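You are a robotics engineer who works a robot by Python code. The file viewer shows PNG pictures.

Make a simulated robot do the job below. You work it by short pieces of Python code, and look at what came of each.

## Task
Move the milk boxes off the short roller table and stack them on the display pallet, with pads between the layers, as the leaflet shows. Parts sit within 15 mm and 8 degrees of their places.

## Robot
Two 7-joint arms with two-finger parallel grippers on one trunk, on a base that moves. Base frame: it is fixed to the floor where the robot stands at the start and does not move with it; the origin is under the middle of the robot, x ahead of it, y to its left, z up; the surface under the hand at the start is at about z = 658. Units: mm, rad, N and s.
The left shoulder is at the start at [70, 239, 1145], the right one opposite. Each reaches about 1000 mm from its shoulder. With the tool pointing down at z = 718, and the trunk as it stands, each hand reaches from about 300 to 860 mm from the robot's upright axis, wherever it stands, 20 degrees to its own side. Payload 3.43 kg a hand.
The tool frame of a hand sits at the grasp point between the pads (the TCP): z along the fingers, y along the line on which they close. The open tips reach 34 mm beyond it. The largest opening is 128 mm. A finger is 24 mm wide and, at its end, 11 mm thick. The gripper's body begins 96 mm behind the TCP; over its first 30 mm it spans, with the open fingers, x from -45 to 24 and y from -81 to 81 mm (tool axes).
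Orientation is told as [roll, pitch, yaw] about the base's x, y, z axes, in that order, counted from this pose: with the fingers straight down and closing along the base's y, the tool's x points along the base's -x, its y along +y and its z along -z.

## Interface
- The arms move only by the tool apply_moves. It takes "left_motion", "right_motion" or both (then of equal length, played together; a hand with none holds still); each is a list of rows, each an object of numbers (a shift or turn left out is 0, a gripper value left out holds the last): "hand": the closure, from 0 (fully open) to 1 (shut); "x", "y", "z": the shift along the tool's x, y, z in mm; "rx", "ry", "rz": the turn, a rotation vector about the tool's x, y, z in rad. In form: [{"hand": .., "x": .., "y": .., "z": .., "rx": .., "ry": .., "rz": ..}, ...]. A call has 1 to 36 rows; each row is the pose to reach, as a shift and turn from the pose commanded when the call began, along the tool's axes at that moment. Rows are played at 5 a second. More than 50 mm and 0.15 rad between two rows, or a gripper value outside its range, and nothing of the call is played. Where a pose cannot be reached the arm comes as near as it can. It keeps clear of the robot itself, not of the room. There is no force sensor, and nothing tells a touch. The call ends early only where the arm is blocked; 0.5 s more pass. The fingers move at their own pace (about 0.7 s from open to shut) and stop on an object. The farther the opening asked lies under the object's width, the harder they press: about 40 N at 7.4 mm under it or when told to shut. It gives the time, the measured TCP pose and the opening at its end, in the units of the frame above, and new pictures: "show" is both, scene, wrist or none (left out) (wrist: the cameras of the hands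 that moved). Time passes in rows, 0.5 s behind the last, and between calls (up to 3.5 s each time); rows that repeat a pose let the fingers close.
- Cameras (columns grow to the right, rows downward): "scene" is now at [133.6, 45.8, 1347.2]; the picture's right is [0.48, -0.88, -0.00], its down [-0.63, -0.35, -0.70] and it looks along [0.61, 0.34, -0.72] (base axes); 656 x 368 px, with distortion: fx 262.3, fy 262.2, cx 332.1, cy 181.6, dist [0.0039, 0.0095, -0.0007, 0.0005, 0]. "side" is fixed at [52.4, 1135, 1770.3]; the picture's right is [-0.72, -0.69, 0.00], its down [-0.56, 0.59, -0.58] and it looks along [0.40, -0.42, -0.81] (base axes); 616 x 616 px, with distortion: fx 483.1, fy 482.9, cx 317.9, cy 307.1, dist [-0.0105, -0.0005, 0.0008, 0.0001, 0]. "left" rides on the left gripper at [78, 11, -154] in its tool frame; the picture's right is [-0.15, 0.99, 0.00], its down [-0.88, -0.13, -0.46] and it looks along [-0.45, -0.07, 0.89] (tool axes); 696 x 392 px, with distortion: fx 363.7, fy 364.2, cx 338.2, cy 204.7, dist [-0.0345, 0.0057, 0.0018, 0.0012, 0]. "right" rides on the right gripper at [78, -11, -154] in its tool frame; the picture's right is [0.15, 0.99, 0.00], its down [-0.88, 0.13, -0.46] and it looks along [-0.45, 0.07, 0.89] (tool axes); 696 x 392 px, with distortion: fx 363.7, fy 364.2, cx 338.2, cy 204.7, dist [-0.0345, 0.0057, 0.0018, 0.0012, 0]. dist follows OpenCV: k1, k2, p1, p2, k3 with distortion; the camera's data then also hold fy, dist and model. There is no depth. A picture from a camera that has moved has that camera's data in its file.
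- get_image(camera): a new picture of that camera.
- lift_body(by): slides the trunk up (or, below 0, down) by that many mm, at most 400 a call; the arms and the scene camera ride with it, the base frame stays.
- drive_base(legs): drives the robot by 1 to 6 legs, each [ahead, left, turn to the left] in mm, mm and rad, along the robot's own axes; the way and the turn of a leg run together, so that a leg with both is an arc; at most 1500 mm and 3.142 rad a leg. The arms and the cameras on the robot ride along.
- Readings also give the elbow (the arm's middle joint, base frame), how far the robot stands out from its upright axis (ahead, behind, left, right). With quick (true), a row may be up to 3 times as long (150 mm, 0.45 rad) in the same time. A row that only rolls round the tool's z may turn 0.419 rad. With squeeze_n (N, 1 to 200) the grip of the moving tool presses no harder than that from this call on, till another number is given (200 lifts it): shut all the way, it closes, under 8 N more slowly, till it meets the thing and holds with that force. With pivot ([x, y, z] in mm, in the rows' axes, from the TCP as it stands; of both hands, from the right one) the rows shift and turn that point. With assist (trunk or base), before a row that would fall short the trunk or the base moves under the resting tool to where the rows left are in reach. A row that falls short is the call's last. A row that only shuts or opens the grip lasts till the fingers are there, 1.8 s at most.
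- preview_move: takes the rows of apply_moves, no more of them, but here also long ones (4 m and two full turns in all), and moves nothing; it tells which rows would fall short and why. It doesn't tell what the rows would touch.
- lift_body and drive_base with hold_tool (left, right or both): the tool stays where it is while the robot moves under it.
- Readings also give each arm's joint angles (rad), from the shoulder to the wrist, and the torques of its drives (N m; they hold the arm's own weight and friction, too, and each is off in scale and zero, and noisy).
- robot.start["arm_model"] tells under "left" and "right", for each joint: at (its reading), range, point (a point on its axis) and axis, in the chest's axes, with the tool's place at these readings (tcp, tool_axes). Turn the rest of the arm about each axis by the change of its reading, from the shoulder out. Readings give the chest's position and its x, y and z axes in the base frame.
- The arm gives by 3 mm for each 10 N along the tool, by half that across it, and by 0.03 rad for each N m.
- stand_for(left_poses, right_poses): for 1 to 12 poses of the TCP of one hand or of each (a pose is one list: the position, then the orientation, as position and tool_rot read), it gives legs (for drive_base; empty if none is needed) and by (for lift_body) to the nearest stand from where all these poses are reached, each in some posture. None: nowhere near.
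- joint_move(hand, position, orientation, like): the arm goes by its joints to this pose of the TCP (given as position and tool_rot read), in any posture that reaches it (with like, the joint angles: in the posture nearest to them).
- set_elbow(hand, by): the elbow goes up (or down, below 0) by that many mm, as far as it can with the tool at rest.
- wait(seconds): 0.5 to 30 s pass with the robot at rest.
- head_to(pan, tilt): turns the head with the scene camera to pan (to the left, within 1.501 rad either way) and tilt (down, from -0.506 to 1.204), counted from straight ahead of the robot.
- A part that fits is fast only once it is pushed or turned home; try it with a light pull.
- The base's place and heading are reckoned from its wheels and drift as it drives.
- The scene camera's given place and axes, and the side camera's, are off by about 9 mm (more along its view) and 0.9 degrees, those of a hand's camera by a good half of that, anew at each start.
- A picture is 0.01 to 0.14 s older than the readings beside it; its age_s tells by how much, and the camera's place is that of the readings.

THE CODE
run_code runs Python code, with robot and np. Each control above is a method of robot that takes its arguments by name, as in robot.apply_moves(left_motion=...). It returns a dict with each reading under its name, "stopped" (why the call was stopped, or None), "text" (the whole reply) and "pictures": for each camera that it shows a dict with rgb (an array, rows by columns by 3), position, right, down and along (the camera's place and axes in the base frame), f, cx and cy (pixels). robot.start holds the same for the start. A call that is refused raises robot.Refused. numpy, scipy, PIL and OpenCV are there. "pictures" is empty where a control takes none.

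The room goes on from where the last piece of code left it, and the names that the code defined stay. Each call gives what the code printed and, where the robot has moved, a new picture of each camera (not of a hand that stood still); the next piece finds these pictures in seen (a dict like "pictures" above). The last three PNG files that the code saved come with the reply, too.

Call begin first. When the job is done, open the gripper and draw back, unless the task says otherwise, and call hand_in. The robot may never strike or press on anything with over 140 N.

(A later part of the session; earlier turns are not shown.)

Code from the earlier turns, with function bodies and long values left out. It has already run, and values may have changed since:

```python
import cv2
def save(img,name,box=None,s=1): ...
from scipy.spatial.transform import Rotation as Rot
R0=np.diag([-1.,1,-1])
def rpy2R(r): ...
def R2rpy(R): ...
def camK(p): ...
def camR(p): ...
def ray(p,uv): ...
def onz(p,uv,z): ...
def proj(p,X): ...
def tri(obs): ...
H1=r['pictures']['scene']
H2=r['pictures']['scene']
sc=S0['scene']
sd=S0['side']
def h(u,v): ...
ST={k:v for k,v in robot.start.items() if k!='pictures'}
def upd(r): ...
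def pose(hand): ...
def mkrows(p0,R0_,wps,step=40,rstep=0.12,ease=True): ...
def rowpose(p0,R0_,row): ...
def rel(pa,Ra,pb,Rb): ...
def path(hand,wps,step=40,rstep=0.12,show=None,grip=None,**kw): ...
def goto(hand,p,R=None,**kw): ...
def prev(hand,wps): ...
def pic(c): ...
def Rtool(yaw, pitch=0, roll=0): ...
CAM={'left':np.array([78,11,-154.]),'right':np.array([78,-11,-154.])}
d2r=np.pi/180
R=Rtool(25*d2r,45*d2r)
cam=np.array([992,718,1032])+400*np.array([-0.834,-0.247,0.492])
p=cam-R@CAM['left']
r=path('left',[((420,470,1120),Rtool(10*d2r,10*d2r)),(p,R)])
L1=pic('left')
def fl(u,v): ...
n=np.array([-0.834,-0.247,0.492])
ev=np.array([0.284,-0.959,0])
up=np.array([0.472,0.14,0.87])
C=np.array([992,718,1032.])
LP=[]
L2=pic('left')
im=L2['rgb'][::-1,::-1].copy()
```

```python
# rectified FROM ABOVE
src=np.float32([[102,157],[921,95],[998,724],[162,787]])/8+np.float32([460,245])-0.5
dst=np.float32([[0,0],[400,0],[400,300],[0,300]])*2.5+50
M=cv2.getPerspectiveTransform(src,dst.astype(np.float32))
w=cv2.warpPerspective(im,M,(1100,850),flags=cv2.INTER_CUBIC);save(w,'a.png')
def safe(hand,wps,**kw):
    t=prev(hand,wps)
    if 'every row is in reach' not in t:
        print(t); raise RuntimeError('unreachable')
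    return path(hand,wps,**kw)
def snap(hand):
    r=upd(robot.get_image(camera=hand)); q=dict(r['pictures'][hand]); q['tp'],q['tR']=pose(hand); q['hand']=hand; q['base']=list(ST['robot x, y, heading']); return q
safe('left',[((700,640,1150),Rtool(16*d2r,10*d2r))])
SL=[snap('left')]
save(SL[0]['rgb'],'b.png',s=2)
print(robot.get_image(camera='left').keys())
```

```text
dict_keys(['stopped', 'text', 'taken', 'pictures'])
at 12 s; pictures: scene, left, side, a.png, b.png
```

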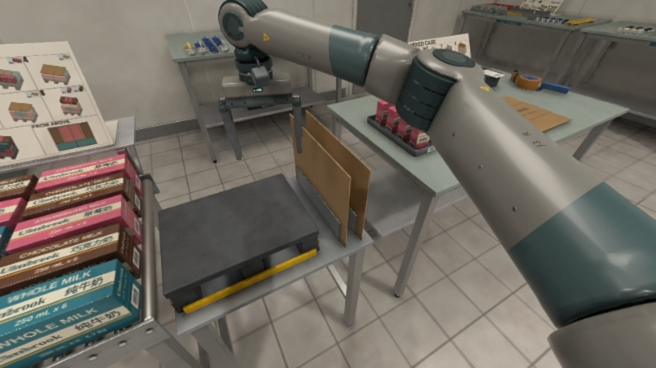

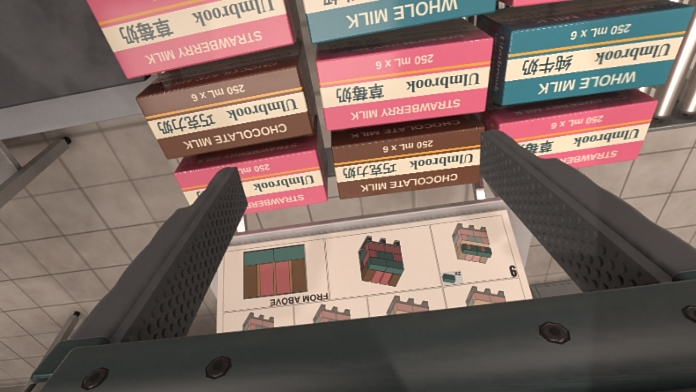

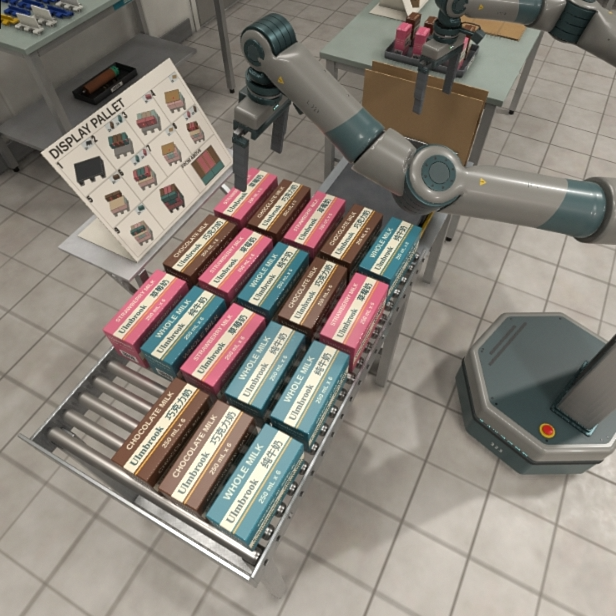

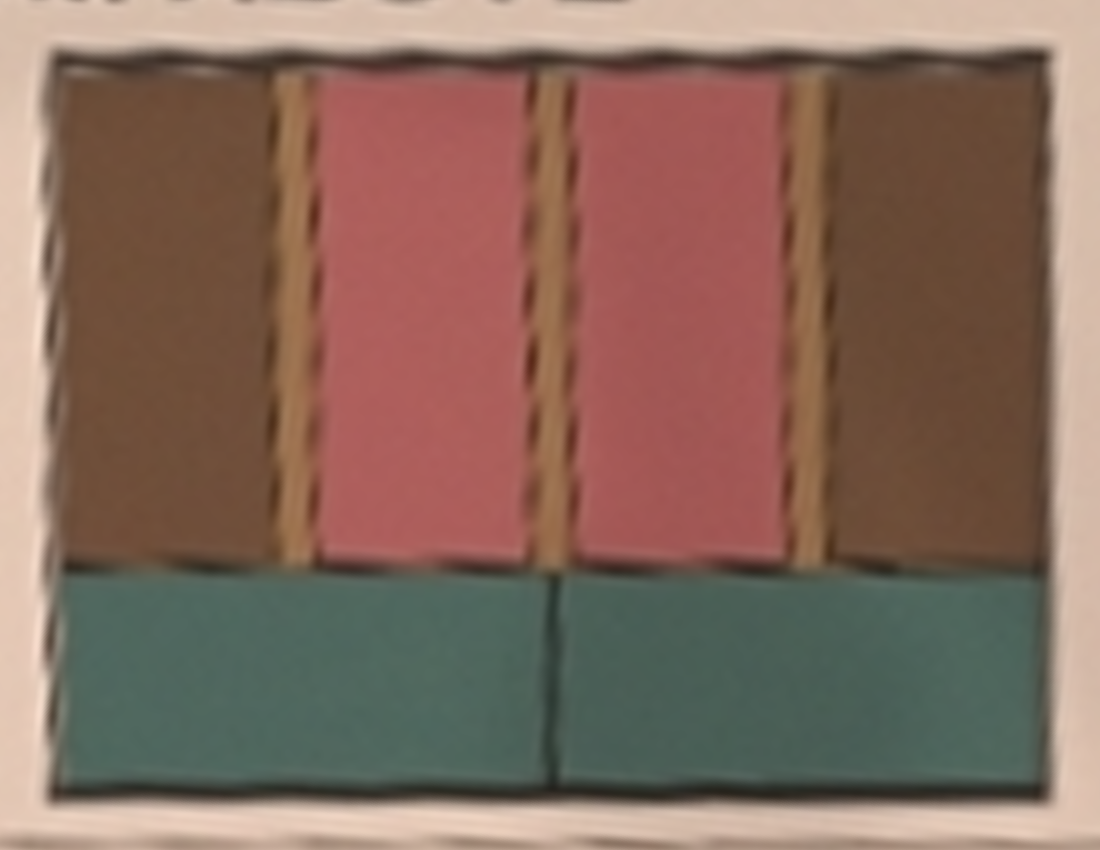

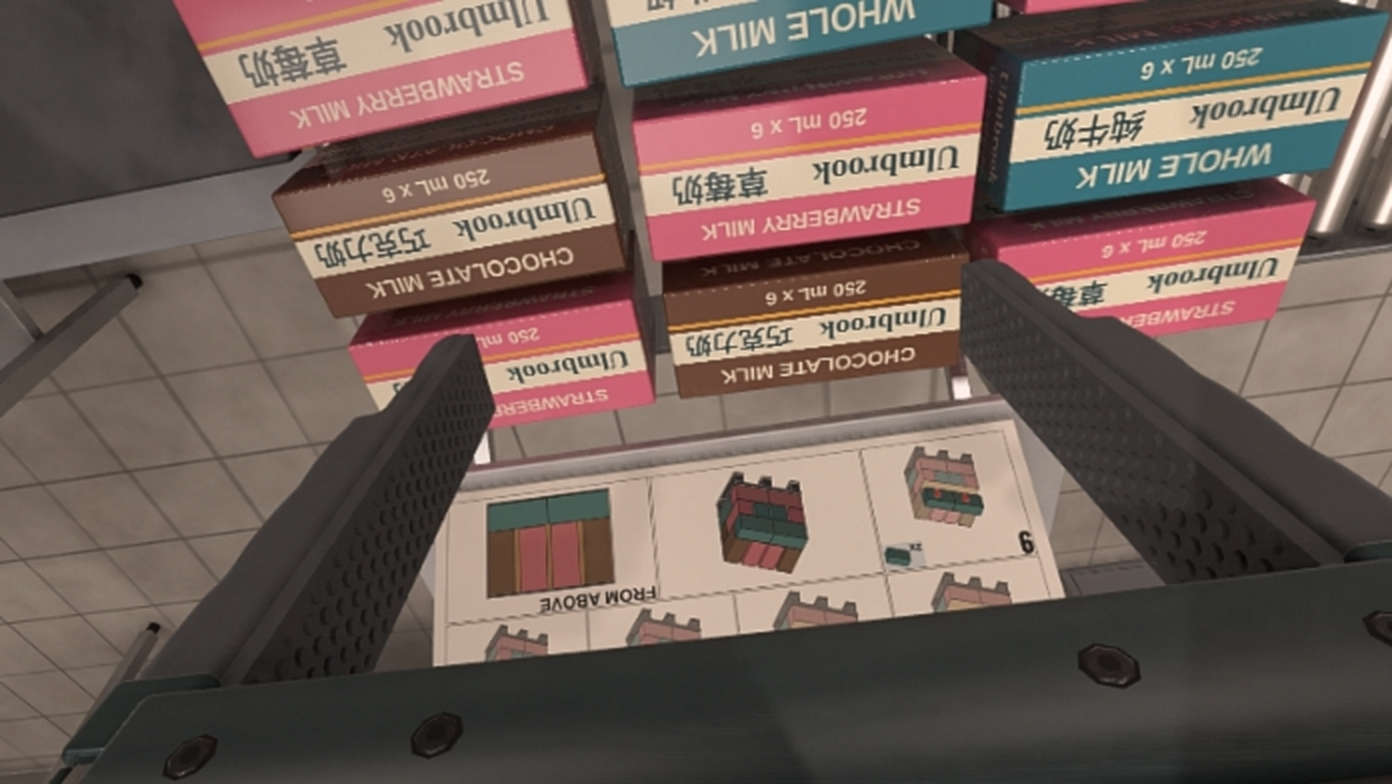

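```python
views=[((600,600,1120),16,-10,0),((520,560,1150),50,-15,0),((480,640,1100),85,-15,0),((560,700,1080),106,-5,0),((450,780,1100),60,-20,0),((430,760,1150),16,-15,0),
       ((480,650,1050),-20,0,0),((560,620,1080),-60,-10,0),((620,480,1050),-20,-15,10),((600,460,1030),16,-10,0),((560,460,1100),40,0,-15)]
for p,y,pt,ro in views:
    wp=[(p,Rtool(y*d2r,pt*d2r,ro*d2r))]
    t=prev('left',wp)
    if 'every row' not in t: print(p,t[:150]);continue
    path('left',wp); upd(robot.wait(seconds=0.5))
    SL.append(snap('left')); print(p,ST['left_position'],ST['left_elbow'],ST['left_joint angles'])
def sheet(L,name,cols=3,s=0.66):
    ims=[cv2.resize(q['rgb'],None,fx=s,fy=s,interpolation=cv2.INTER_AREA) for q in L]
    while len(ims)%cols: ims.append(ims[0]*0)
    save(np.vstack([np.hstack(ims[i:i+cols]) for i in range(0,len(ims),cols)]),name)
sheet(SL,'a.png')
```

```text
(600, 600, 1120) [601.3, 600.2, 1121.3] [313.8, 574.6, 1260.5] [2.042, 0.972, -1.792, 0.983, 1.749, -2.019, 0.3]
(520, 560, 1150) [516.8, 558.9, 1149.1] [232.5, 617.2, 1271.4] [2.278, 1.147, -1.962, 1.319, 2.016, -2.018, 1.107]
(480, 640, 1100) [480.7, 639.7, 1099.1] [165.9, 651.8, 1218.3] [2.325, 1.358, -2.0, 1.335, 1.922, -1.93, 1.538]
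(560, 700, 1080) [559.8, 701.1, 1081.3] [229.5, 627.0, 1246.8] [2.206, 1.187, -2.058, 1.044, 1.805, -1.759, 1.681]
(450, 780, 1100) [451.2, 778.8, 1098.7] [246.5, 608.6, 1270.2] [2.318, 1.086, -2.559, 0.539, 2.122, -2.009, 0.407]
(430, 760, 1150) left hand would fall short: row 1 (row 1: joint 3, 6 at its end (1 is at the shoulder); short by 40.0 mm and 0.506 rad; another posture of the arm rea
(480, 650, 1050) [476.9, 649.8, 1052.3] [144.9, 655.4, 1206.5] [2.445, 1.407, -2.196, 1.564, 1.698, -1.813, -0.22]
(560, 620, 1080) [561.8, 620.5, 1078.8] [244.7, 612.1, 1273.7] [2.299, 1.11, -2.196, 1.372, 1.723, -1.78, -0.89]
(620, 480, 1050) [620.5, 479.1, 1050.4] [341.4, 535.7, 1300.8] [2.161, 0.824, -2.206, 1.415, 1.826, -1.735, 0.063]
(600, 460, 1030) [599.0, 461.4, 1030.5] [309.0, 568.4, 1283.0] [2.164, 0.935, -2.201, 1.445, 2.03, -1.62, 0.67]
(560, 460, 1100) [561.2, 458.8, 1100.3] [210.5, 630.6, 1257.9] [2.328, 1.201, -2.056, 1.724, 1.957, -1.518, 1.182]
at 38 s; pictures: scene, left, side, a.png
```

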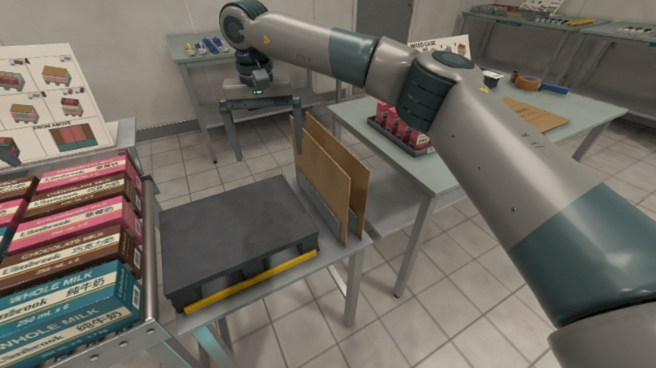

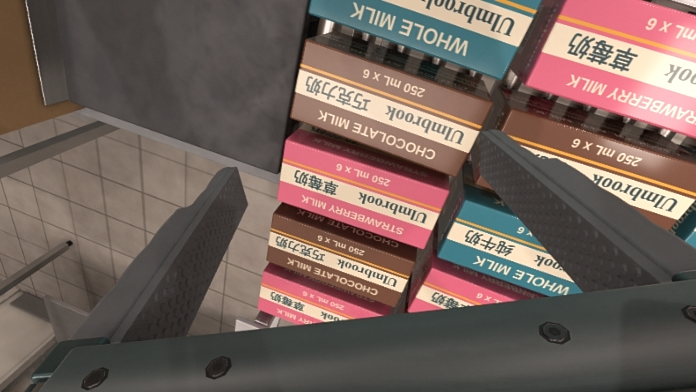

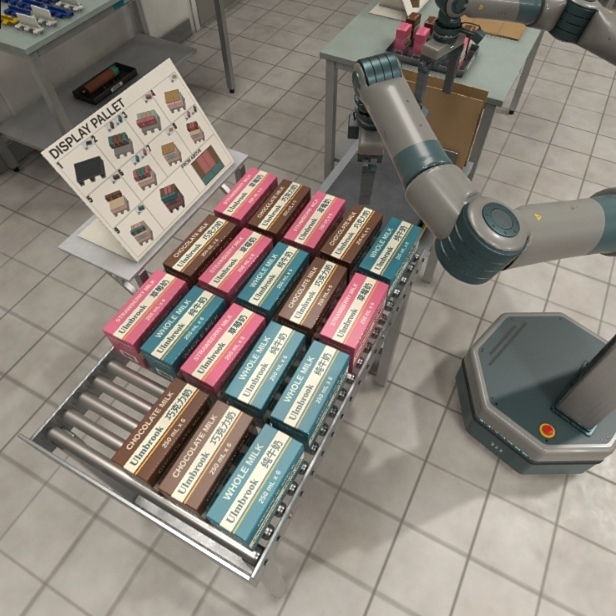

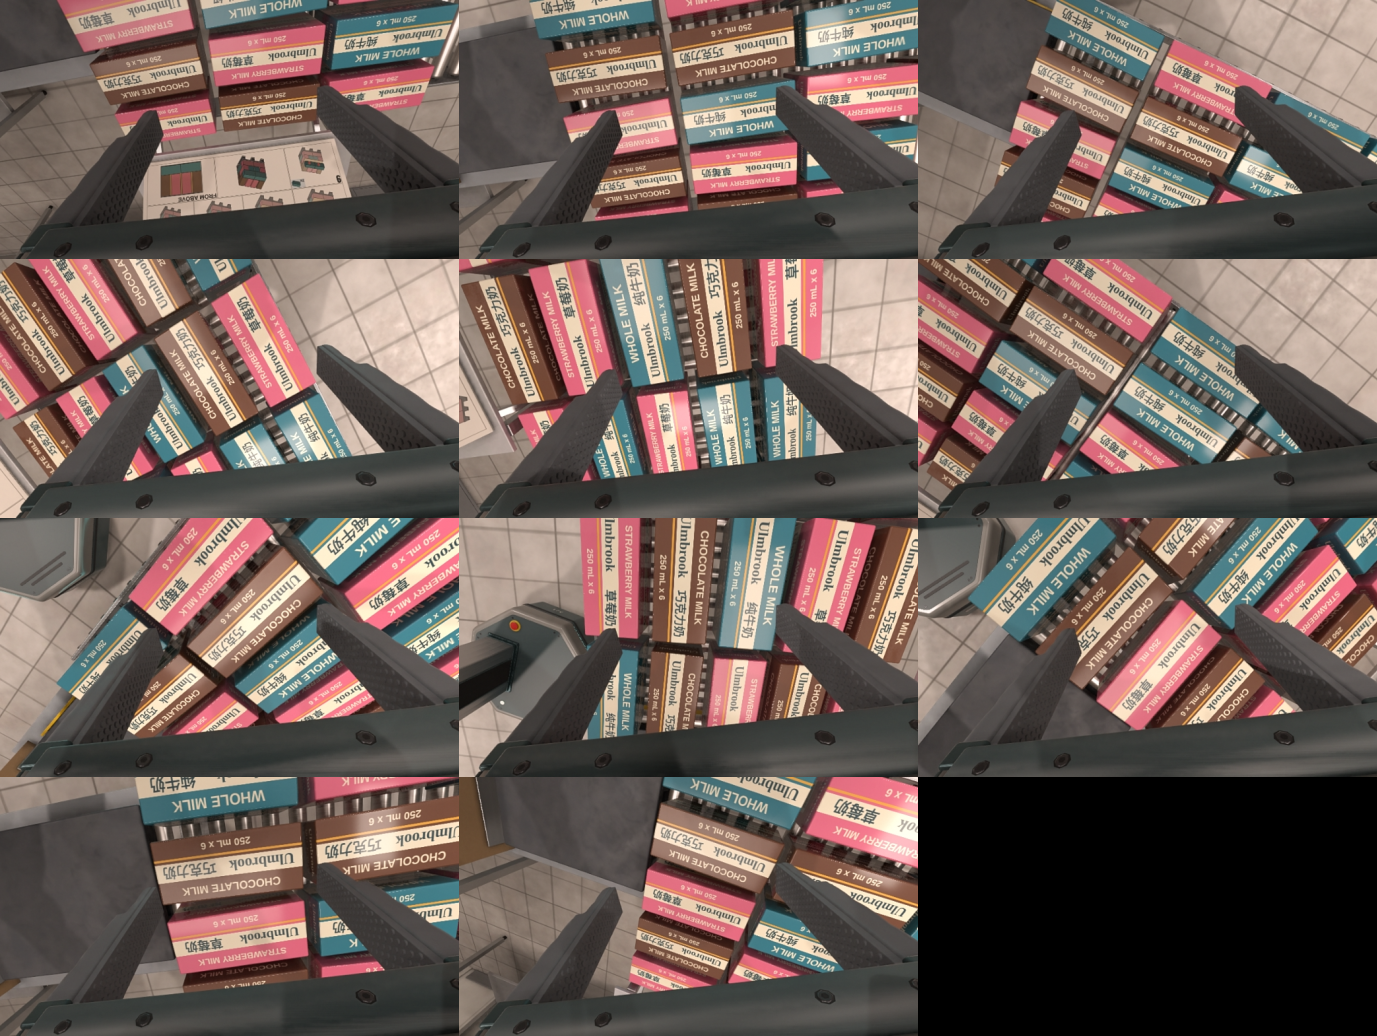

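```python
from scipy.optimize import least_squares
TH=16.5*d2r
def Rz(a): return Rot.from_euler('z',a).as_matrix()
def W2B(X): return np.array(X,float)@Rz(TH).T
def B2W(X): return np.array(X,float)@Rz(TH)
maskL=np.full((392,696),255,np.uint8)
cv2.fillPoly(maskL,[np.int32([[0,392],[20,360],[75,325],[165,205],[222,162],[242,162],[252,205],[195,338],[575,285],[475,175],[475,126],[505,126],[565,155],[696,262],[696,392]])],0)
maskR=np.full((392,696),255,np.uint8)
cv2.fillPoly(maskR,[np.int32([[0,392],[0,275],[30,255],[150,165],[205,135],[232,135],[235,180],[165,272],[500,315],[443,210],[452,170],[475,170],[540,225],[610,320],[670,345],[696,392]])],0)
MASK={'left':maskL,'right':maskR}
def fproj(p,X):
    Y=(X-p['position'])@camR(p).T
    z=np.maximum(Y[...,2],1e-3);x=Y[...,0]/z;y=Y[...,1]/z;k1,k2,p1,p2,k3=p['dist'];r2=x*x+y*y
    bad=(r2>3.5)|(Y[...,2]<=0)
    d=1+k1*r2+k2*r2*r2
    u=p['f']*(x*d+2*p1*x*y+p2*(r2+2*x*x))+p['cx'];v=p['fy']*(y*d+p1*(r2+2*y*y)+2*p2*x*y)+p['cy']
    u=np.where(bad,-1e3,u);v=np.where(bad,-1e3,v)
    return np.stack([u,v],-1)
def ortho(p,z,ur,vr,s=1.0,usemask=True,toB=None):
    # image: up = +u, left = +v
    us=np.arange(ur[1],ur[0],-1/s);vs=np.arange(vr[1],vr[0],-1/s)
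    U,V=np.meshgrid(us,vs,indexing='ij');X=(toB or W2B)(np.stack([U,V,np.full_like(U,z)],-1))
    m=fproj(p,X).astype(np.float32)
    o=cv2.remap(p['rgb'],m[...,0],m[...,1],cv2.INTER_CUBIC)
    mk=MASK[p['hand']] if (usemask and 'hand' in p) else np.full(p['rgb'].shape[:2],255,np.uint8)
    k=cv2.remap(mk,m[...,0],m[...,1],cv2.INTER_NEAREST)
    return o,k,m
UR=(480,1120);VR=(130,1100)
def tracks(L,z,UR,VR,win=14,srch=14,thr=0.85):
    O=[ortho(q,z,UR,VR) for q in L]
    G=[cv2.GaussianBlur(cv2.cvtColor(o[0],cv2.COLOR_RGB2GRAY),(0,0),0.8) for o in O]
    K=[cv2.erode(o[1],np.ones((2*win+3,2*win+3),np.uint8),borderValue=0) for o in O]
    T=[];used=np.zeros_like(G[0])
    for i in range(len(L)):
        hs=cv2.cvtColor(O[i][0],cv2.COLOR_RGB2HSV)
        cream=((hs[...,1]<70)&(hs[...,2]>170)).astype(np.float32)
        cm=(cv2.blur(cream,(21,21))>0.45).astype(np.uint8)*255
        pts=cv2.goodFeaturesToTrack(G[i],150,0.1,14,mask=K[i]&cm&~used,blockSize=9)
        if pts is None: continue
        for x,y in pts.reshape(-1,2).astype(int):
            if min(x,y)<win+srch or y>G[i].shape[0]-win-srch-1 or x>G[i].shape[1]-win-srch-1: continue
            t=G[i][y-win:y+win+1,x-win:x+win+1];tr=[(i,O[i][2][y,x].astype(float))]
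            for j in range(len(L)):
                if j==i or not K[j][y,x]: continue
                c=cv2.matchTemplate(G[j][y-win-srch:y+win+srch+1,x-win-srch:x+win+srch+1],t,cv2.TM_CCOEFF_NORMED)
                _,mx,_,(a,b)=cv2.minMaxLoc(c)
                if mx<thr or min(a,b)==0 or max(a,b)==2*srch: continue
                dx=0.5*(c[b,a-1]-c[b,a+1])/(c[b,a-1]-2*c[b,a]+c[b,a+1]);dy=0.5*(c[b-1,a]-c[b+1,a])/(c[b-1,a]-2*c[b,a]+c[b+1,a])
                X=W2B([UR[1]-(y+b-srch+dy),VR[1]-(x+a-srch+dx),z])
                tr.append((j,fproj(L[j],X)))
            if len(tr)>=3: T.append(tr);cv2.circle(used,(x,y),10,255,-1)
    return T,O
T,O=tracks(SL,872,UR,VR)
print(len(T),np.bincount([j for t in T for j,_ in t]))
XX=np.array([tri([(SL[j],uv) for j,uv in t])[0] for t in T]);print(np.percentile(XX[:,2],[10,50,90]))
for q in SL[:4]:
    print(q['tR'].T@(q['position']-q['tp']),(camR(q)@q['tR']).ravel())
acc=sum(o[0]*(o[1][...,None]/255.) for o in O)/np.maximum(1e-3,sum(o[1][...,None]/255. for o in O));save(acc.astype(np.uint8),'a.png')
```

```text
201 [ 54 135 117  85  36 103  84  40  90  62  90]
[859.729 875.024 882.882]
[  78.85    11.375 -152.519] [-0.144  0.99   0.002 -0.881 -0.128 -0.456 -0.451 -0.067  0.89 ]
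[  78.692   10.183 -152.711] [-0.147  0.989 -0.002 -0.88  -0.131 -0.456 -0.452 -0.066  0.89 ]
[  77.246   11.601 -153.839] [-0.147  0.989  0.002 -0.88  -0.13  -0.456 -0.451 -0.069  0.89 ]
[  77.158   12.196 -153.393] [-0.149  0.989  0.    -0.881 -0.132 -0.454 -0.449 -0.068  0.891]
at 38 s; pictures: a.png
```

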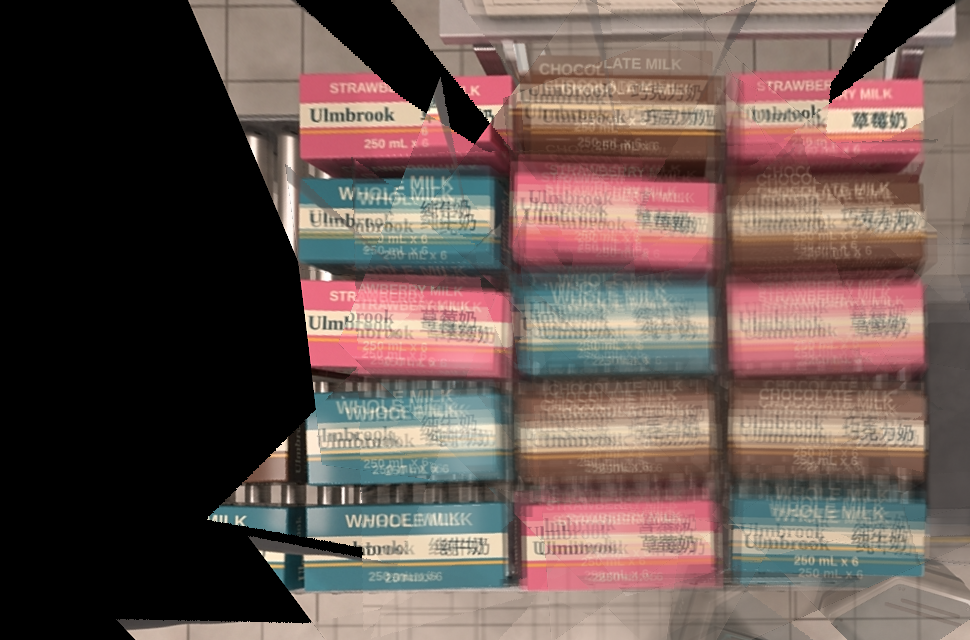

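```python
def corr(q,c):
    R=camR(q); Rn=Rot.from_rotvec(c[3:6]).as_matrix().T@R
    o=dict(q);o['position']=np.array(q['position'])+R.T@c[:3];o['right'],o['down'],o['along']=Rn;return o
def tri_fast(cams,T):
    out=[]
    for t in T:
        A=np.zeros((3,3));b=np.zeros(3)
        for j,uv,n in t:
            d=n@cams[j][1];M=np.eye(3)-np.outer(d,d);A+=M;b+=M@cams[j][0]
        out.append(np.linalg.solve(A,b))
    return np.array(out)
def BA(L,T,groups=None,ng=1,sp=0.7,sr=0.0015,c0=None,verbose=True):
    groups=groups or [0]*len(L)
    ti=np.array([k for k,t in enumerate(T) for _ in t]);vi=np.array([j for t in T for j,_ in t])
    n=np.array([cv2.undistortPoints(np.array(uv,float).reshape(1,1,2),camK(L[j]),np.array(L[j]['dist'],float)).ravel() for t in T for j,uv in t])
    n3=np.c_[n,np.ones(len(n))];n3/=np.linalg.norm(n3,axis=1)[:,None]
    P0=np.array([q['position'] for q in L]);R0s=np.array([camR(q) for q in L]);F=np.array([q['f'] for q in L])
    w=np.ones(len(n))
    def model(x):
        c=x[:6*ng].reshape(ng,6)[groups]+x[6*ng:].reshape(-1,6)
        P=P0+np.einsum('nji,nj->ni',R0s,c[:,:3]);R=np.einsum('nji,njk->nik',Rot.from_rotvec(c[:,3:]).as_matrix(),R0s)
        d=np.einsum('ni,nij->nj',n3,R[vi]);M=(np.eye(3)-d[:,:,None]*d[:,None,:])*w[:,None,None]
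        A=np.zeros((len(T),3,3));b=np.zeros((len(T),3));np.add.at(A,ti,M);np.add.at(b,ti,np.einsum('nij,nj->ni',M,P[vi]))
        X=np.linalg.solve(A+1e-9*np.eye(3),b[...,None])[...,0]
        Y=np.einsum('nij,nj->ni',R[vi],X[ti]-P[vi]);e=(Y[:,:2]/Y[:,2:]-n)*F[vi][:,None]
        return X,e
    def res(x):
        X,e=model(x)
        return np.r_[(e*np.sqrt(w)[:,None]).ravel()/0.4,(x[:6*ng].reshape(-1,6)/[6,6,6,.012,.012,.012]).ravel(),(x[6*ng:].reshape(-1,6)/[sp,sp,sp,sr,sr,sr]).ravel()]
    x=np.zeros(6*ng+6*len(L))
    for it in range(5):
        x=least_squares(res,x,x_scale=np.tile([1,1,1,.002,.002,.002],ng+len(L)),max_nfev=8).x
        X,e=model(x);en=np.linalg.norm(e,axis=1);w=1/(1+(en/[3,1.5,0.8,0.6,0.6][it])**2)**2
    s=least_squares(res,x,x_scale=np.tile([1,1,1,.002,.002,.002],ng+len(L)),max_nfev=3)
    cov=np.linalg.inv(s.jac.T@s.jac)
    if verbose:
        print('med err',np.median(en),'inl',(en<1).mean());print('mount',x[:6*ng].reshape(-1,6)*[1,1,1,1e3,1e3,1e3]);print('sd',np.sqrt(np.diag(cov))[:6*ng].reshape(-1,6)*[1,1,1,1e3,1e3,1e3]);print(x[6*ng:].reshape(-1,6)*[1,1,1,1e3,1e3,1e3])
    return x,X
x,X=BA(SL,T)
print(np.percentile(X[:,2],[10,25,50,75,90]))
cL=x[:6]
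SLc=[corr(q,cL) for q in SL]
z0=np.median(X[:,2])
T2,O=tracks(SLc,z0,UR,VR,srch=6)
x,X=BA(SL,T2);cL=x[:6];print(len(T2),np.percentile(X[:,2],[10,25,50,75,90]))
SLc=[corr(q,cL+x[6+6*i:12+6*i]) for i,q in enumerate(SL)];z0=np.median(X[:,2])
O=[ortho(q,z0,UR,VR,1.4) for q in SLc]
acc=sum(o[0]*(o[1][...,None]/255.) for o in O)/np.maximum(1e-3,sum(o[1][...,None]/255. for o in O));save(acc.astype(np.uint8),'a.png')
Xw=B2W(X);print(np.linalg.lstsq(np.c_[Xw[:,:2]-[800,500],np.ones(len(X))],X[:,2],rcond=None)[0])
```

```text
med err 0.037366600826496926 inl 0.9910714285714286
mount [[-10.456   1.856   6.39   -8.801  -2.136   0.757]]
sd [[0.461 0.628 1.588 1.033 1.141 1.979]]
[[-0.128  0.358 -0.235 -0.638 -0.564  0.057]
 [ 0.066 -0.392 -0.087 -0.176 -0.322 -0.412]
 [-0.16  -0.57   0.715  1.406  0.493  0.844]
 [ 0.11  -0.057  0.086  0.437  1.182 -1.536]
 [ 0.125  0.343 -0.791 -0.194 -0.644  0.572]
 [-0.461 -0.046  0.091  0.518  0.012 -0.077]
 [ 0.571 -0.157  0.146  0.431  0.548  0.639]
 [-0.544 -0.323 -0.184  0.617 -1.042  1.04 ]
 [ 0.35   0.423 -0.058 -1.029 -0.368  0.746]
 [-0.223  0.099  1.121 -0.474 -0.025 -1.637]
 [ 0.151  0.347 -0.718 -1.035  0.697 -0.224]]
[869.497 869.634 869.724 869.813 869.912]
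med err 0.0398845565697722 inl 1.0
mount [[-10.578   1.851   6.359  -8.793  -1.827   0.8  ]]
sd [[0.353 0.579 1.556 0.809 0.919 1.923]]
[[-0.149  0.382 -0.283 -0.767 -0.537  0.233]
 [ 0.07  -0.329 -0.086 -0.063 -0.381 -0.409]
 [ 0.009 -0.547  0.698  1.485  0.114  0.724]
 [ 0.055 -0.13   0.037  0.315  1.354 -1.712]
 [ 0.07   0.339 -0.824 -0.283 -0.391  0.501]
 [-0.476 -0.038  0.021  0.571  0.136 -0.248]
 [ 0.584 -0.213  0.177  0.333  0.489  0.565]
 [-0.622 -0.296 -0.109  0.777 -0.876  1.337]
 [ 0.378  0.435 -0.016 -0.978 -0.498  0.849]
 [-0.237  0.066  1.153 -0.56   0.014 -1.715]
 [ 0.175  0.357 -0.681 -0.968  0.546 -0.112]]
178 [869.392 869.554 869.684 869.83  869.944]
[ -0.001   0.    869.691]
at 38 s; pictures: a.png
```

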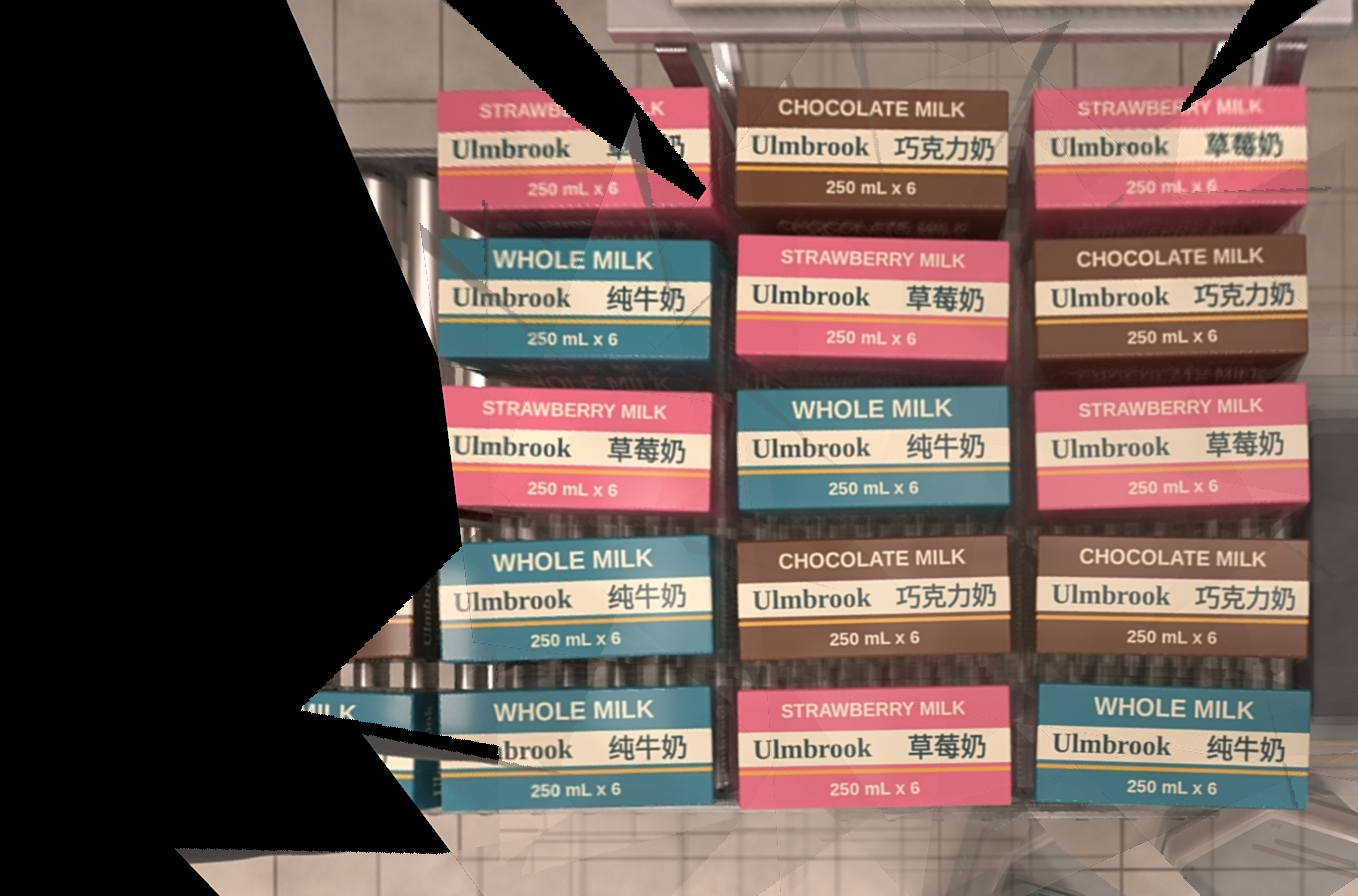

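```python
for nm,p,uv in [('roller FR foot',sc,h(622,634)),('pallet FL foot',sc,h(657,634)),('pallet FR foot',sc,h(877,686)),('roller FL foot',sc,h(318,565)),('other table foot',sc,h(1020,716)),('pal FR foot H2',H2,h(700,655)),('roller FR foot side',sd,h(762,772))]:
    print(nm,B2W(onz(p,uv,0)))
sdn=pic('side');save(sdn['rgb'],'a.png',(430,290,616,490),5)
print(ST['stands out'])
r=upd(robot.lift_body(by=100));print(r['text'])
r=upd(robot.head_to(pan=0.3,tilt=1.2));H3=r['pictures']['scene'];save(H3['rgb'],'b.png',s=2)
```

```text
roller FR foot [[516.336 190.843   0.   ]]
pallet FL foot [[534.085 109.412   0.   ]]
pallet FR foot [[ 535.179 -394.047    0.   ]]
roller FL foot [[ 510.721 1006.627    0.   ]]
other table foot [[ 545.279 -688.104    0.   ]]
pal FR foot H2 [[ 547.899 -377.905    0.   ]]
roller FR foot side [[547.524 181.566   0.   ]]
[752.0, 299.0, 709.0, 336.0]
time_s: 39.8
left_position: [561.9, 459.1, 1199.1]
left_tool_rot: [-0.258, 0.001, 0.692]
left_opening: 127.8
left_joint angles: [2.346, 1.199, -2.077, 1.724, 1.963, -1.513, 1.18]
left_joint torques: [16.66, -13.72, 10.06, -2.92, 0.34, 0.07, 0.09]
left_elbow: [208.9, 627.6, 1358.9]
right_position: [698.8, 7.4, 1124.4]
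right_tool_rot: [-0.001, 0.004, -0.001]
right_opening: 128.0
right_joint angles: [1.686, 0.126, -1.431, 1.147, -1.531, 1.758, -2.108]
right_joint torques: [34.82, 2.32, 7.59, 5.34, 0.37, -0.19, -0.09]
right_elbow: [497.4, -260.8, 1299.0]
trunk travel left (down, up): [-725.0, 215.0]
robot x, y, heading: [2.4, -1.3, -0.0]
stands out: [753.0, 299.0, 709.0, 337.0]
chest position: [4.7, 1.9, 1244.3]
chest axes: [[1.0, 0.0, -0.0045], [0.0, 1.0, -0.002], [0.0045, 0.002, 1.0]]
head pan, tilt: [-0.201, 0.698]
at 41 s; pictures: scene, right, left, side, a.png, b.png
```

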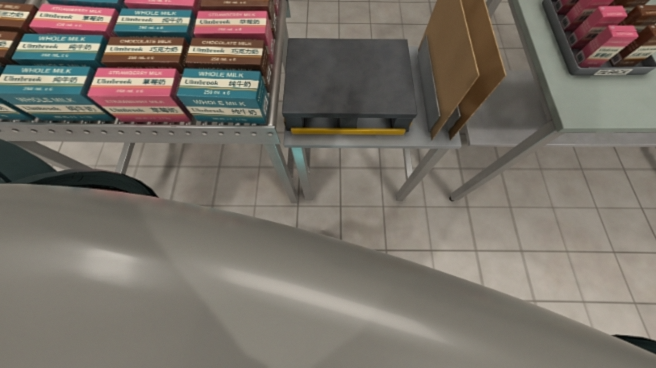

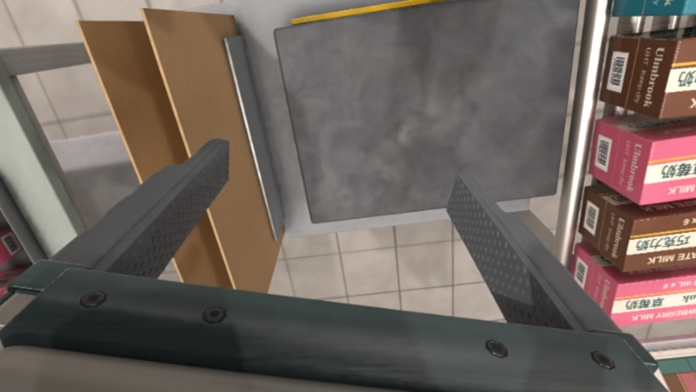

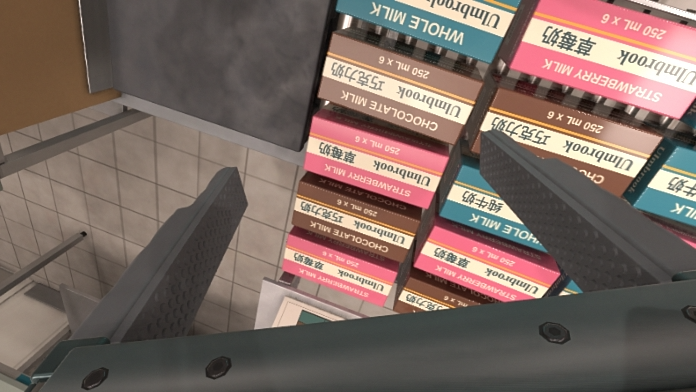

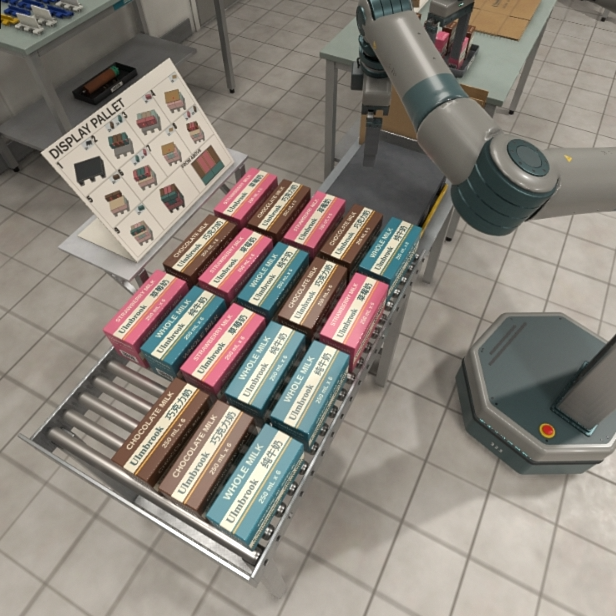

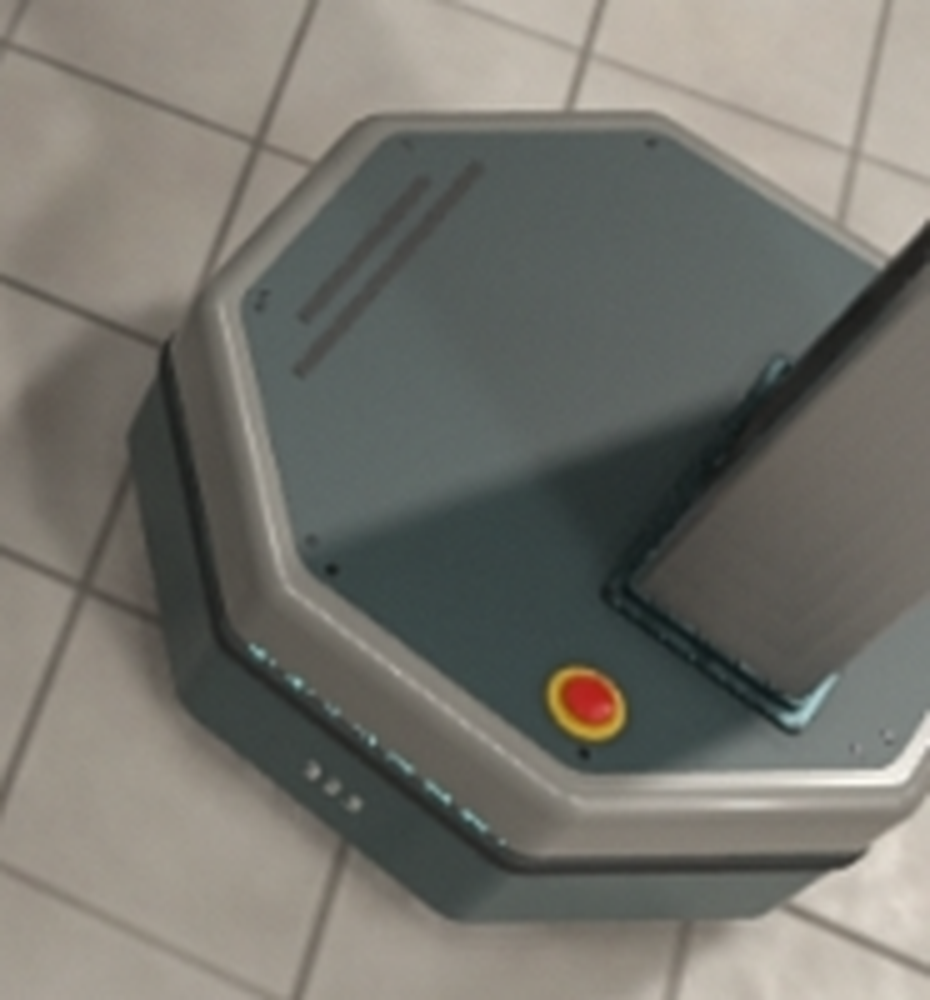

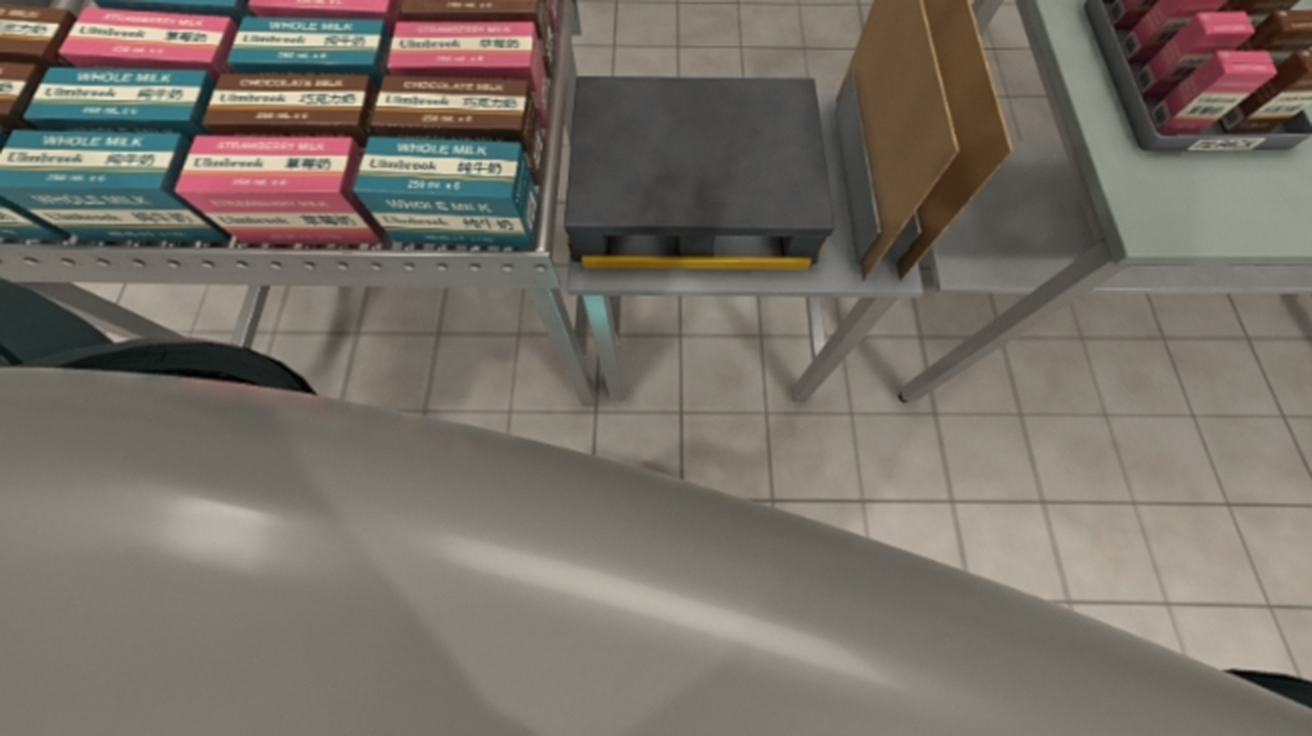

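```python
b=ST['robot x, y, heading'];t=W2B([115,175,0])
r=upd(robot.drive_base(legs=[[float(t[0]-b[0]),float(t[1]-b[1]),0],[0,0,-0.2356]]));print(r['text'])
sdn=pic('side');save(sdn['rgb'],'a.png',(330,250,616,490),4)
```

```text
time_s: 44.2
left_position: [710.6, 518.2, 1199.9]
left_tool_rot: [-0.262, 0.001, 0.461]
left_opening: 127.8
left_joint angles: [2.347, 1.203, -2.075, 1.728, 1.96, -1.511, 1.189]
left_joint torques: [16.56, -12.58, 9.44, -3.07, 0.16, 0.12, 0.03]
left_elbow: [408.9, 768.6, 1360.0]
right_position: [737.7, 47.0, 1123.8]
right_tool_rot: [0.0, 0.003, -0.238]
right_opening: 128.0
right_joint angles: [1.688, 0.127, -1.429, 1.147, -1.531, 1.759, -2.108]
right_joint torques: [34.59, 1.83, 7.55, 5.02, 0.24, -0.27, -0.07]
right_elbow: [478.7, -166.6, 1298.1]
trunk travel left (down, up): [-725.0, 215.0]
robot x, y, heading: [57.9, 206.2, -0.244]
stands out: [752.0, 299.0, 709.0, 338.0]
chest position: [62.7, 204.5, 1243.6]
chest axes: [[0.972, -0.235, -0.0043], [0.235, 0.972, -0.0013], [0.0045, 0.0003, 1.0]]
head pan, tilt: [0.3, 1.201]
at 44 s; pictures: scene, right, left, side, a.png
```

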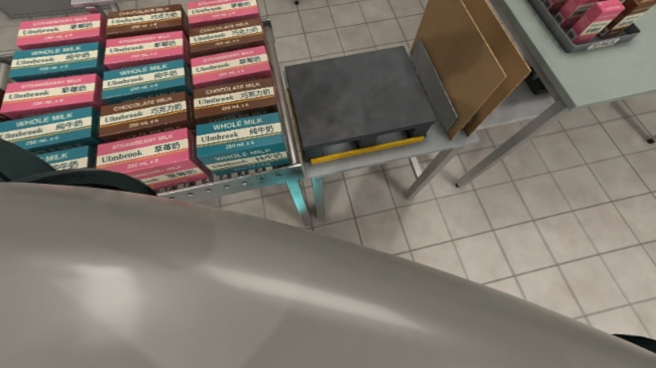

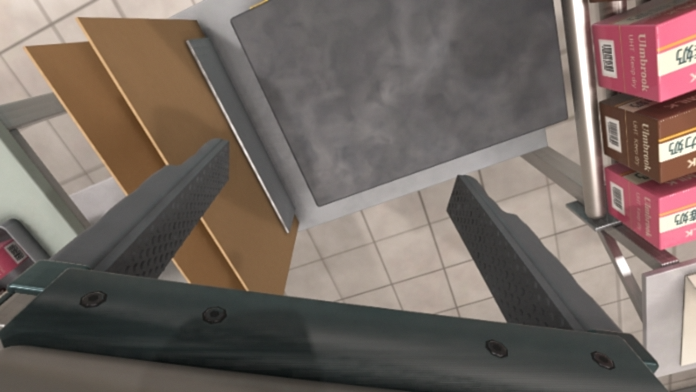

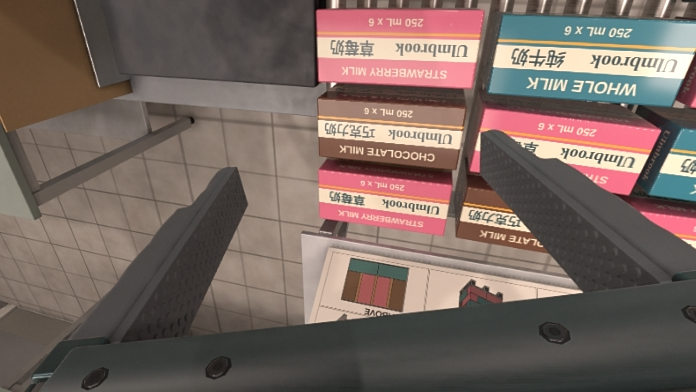

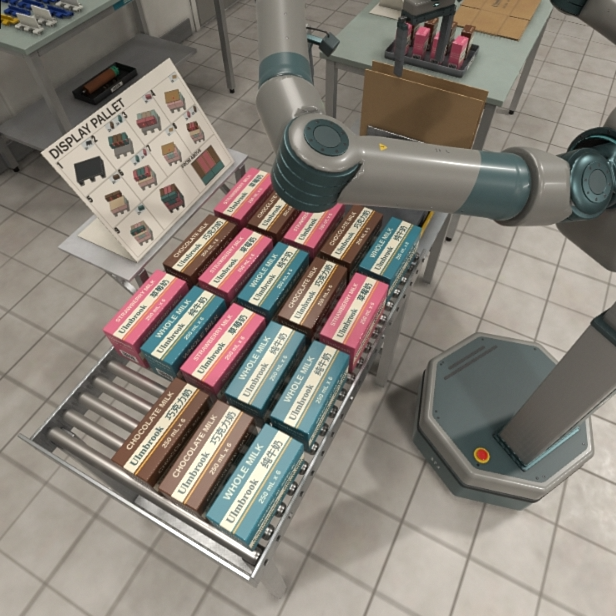

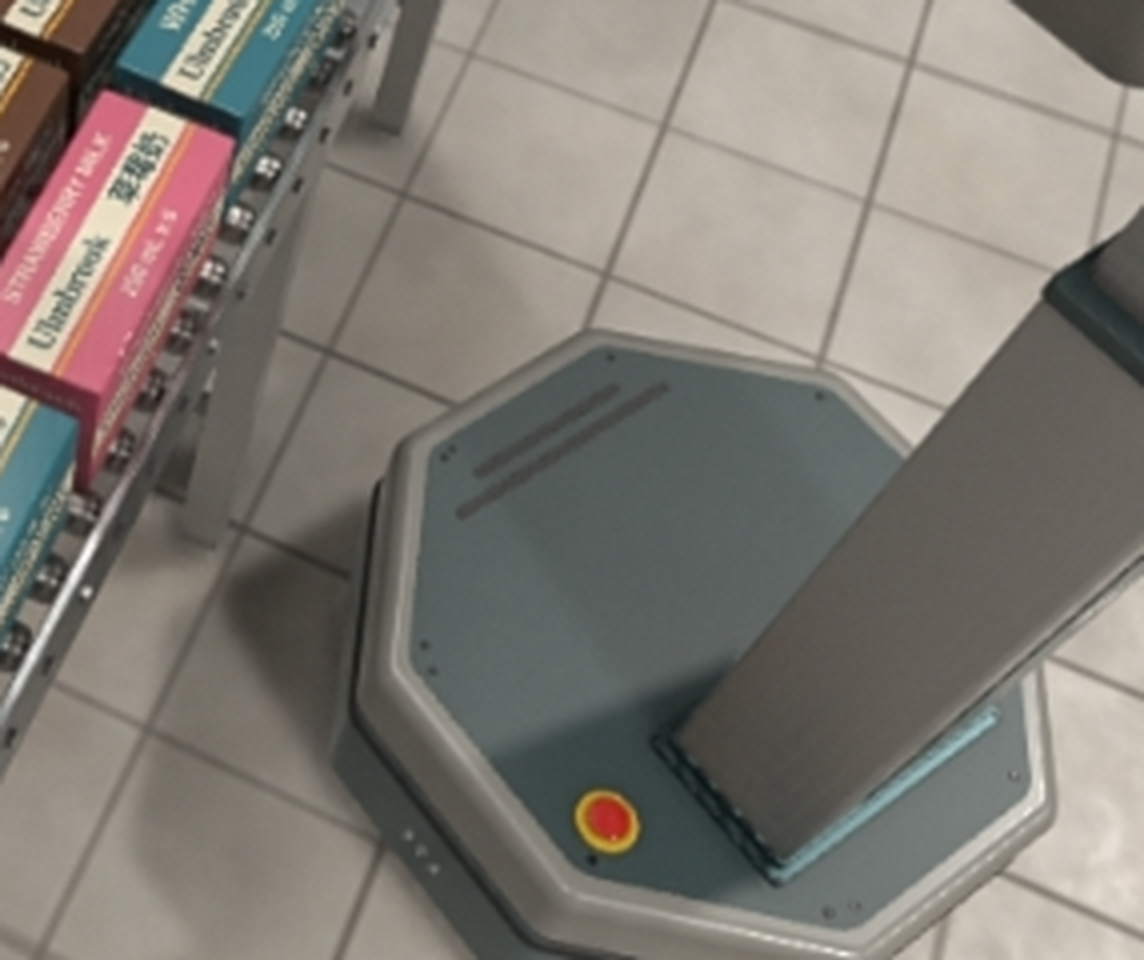

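```python
r=upd(robot.drive_base(legs=[[56,33,0]]));print(ST['robot x, y, heading'],B2W(ST['robot x, y, heading']))
sdn=pic('side');save(sdn['rgb'],'a.png',(330,250,616,490),4)
def RW(yaw,pitch=0,roll=0): return Rtool(TH+yaw*d2r,pitch*d2r,roll*d2r)
def wp(p,yaw,pitch=0,roll=0): return (W2B(p),RW(yaw,pitch,roll))
def poseW(hand):
    p,R=pose(hand);e=Rot.from_matrix(Rz(-TH)@R@R0.T).as_euler('xyz')/d2r
    return np.round(B2W(p),1),np.round([e[2],-e[1],e[0]],2)
def status(hand): print(hand,*poseW(hand),'open',ST[hand+'_opening'],'elbow',np.round(B2W(ST[hand+'_elbow'])),'q',ST[hand+'_joint angles'],'chest z',ST['chest position'][2])
status('left');status('right')
for p,y in [((1014,689,860),90),((1014,689,860),-90),((800,902,860),90),((800,902,860),-90),((587,263,860),90),((587,263,860),-90),((790,-212,840),0),((845,-157,960),90),((845,-157,960),-90)]:
    print(p,y,prev('left',[wp((p[0],p[1],1050),y),wp(p,y)])[:300])
```

```text
[121.1, 220.5, -0.233] [178.738 177.025  -0.233]
left [ 892.3  296.4 1200.8] [  9.91   0.06 -15.07] open 127.8 elbow [ 673.  620. 1361.] q [2.347, 1.203, -2.075, 1.728, 1.96, -1.511, 1.189] chest z 1243.9
right [ 783.4 -163.2 1125.5] [-30.14  -0.06  -0.  ] open 128.0 elbow [ 475. -294. 1300.] q [1.688, 0.127, -1.429, 1.147, -1.531, 1.759, -2.108] chest z 1243.9
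(1014, 689, 860) 90 every row is in reach
(1014, 689, 860) -90 every row is in reach
(800, 902, 860) 90 every row is in reach
(800, 902, 860) -90 every row is in reach
(587, 263, 860) 90 left hand would fall short: row 1, 2 (row 1: joint 4, 7 at its end (1 is at the shoulder); short by 85.0 mm and 0.349 rad; the last pose is in reach with the trunk moved by 50.0 mm; with assist the robot looks for a place from which the rows are in reach)
(587, 263, 860) -90 left hand would fall short: row 1, 2 (row 1: joint 4 at its end (1 is at the shoulder); short by 67.0 mm and 0.332 rad; the last pose is in reach with the trunk moved by 50.0 mm; with assist the robot looks for a place from which the rows are in reach)
(790, -212, 840) 0 left hand would fall short: row 1, 2 (row 1: the arm would meet the other arm; short by 141.0 mm and 0.07 rad; the last pose is in reach with the trunk moved by 50.0 mm; with assist the robot looks for a place from which the rows are in reach)
(845, -157, 960) 90 left hand would fall short: row 1, 2 (row 1: the arm would meet the other arm; short by 79.0 mm and 0.227 rad; the last pose is in reach with the trunk moved by 150.0 mm; with assist the robot looks for a place from which the rows are in reach)
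(845, -157, 960) -90 left hand would fall short: row 1, 2 (row 1: the arm would meet the other arm; short by 73.0 mm and 0.262 rad; the last pose is in reach with the trunk moved by 150.0 mm; with assist the robot looks for a place from which the rows are in reach)
at 46 s; pictures: scene, right, left, side, a.png
```

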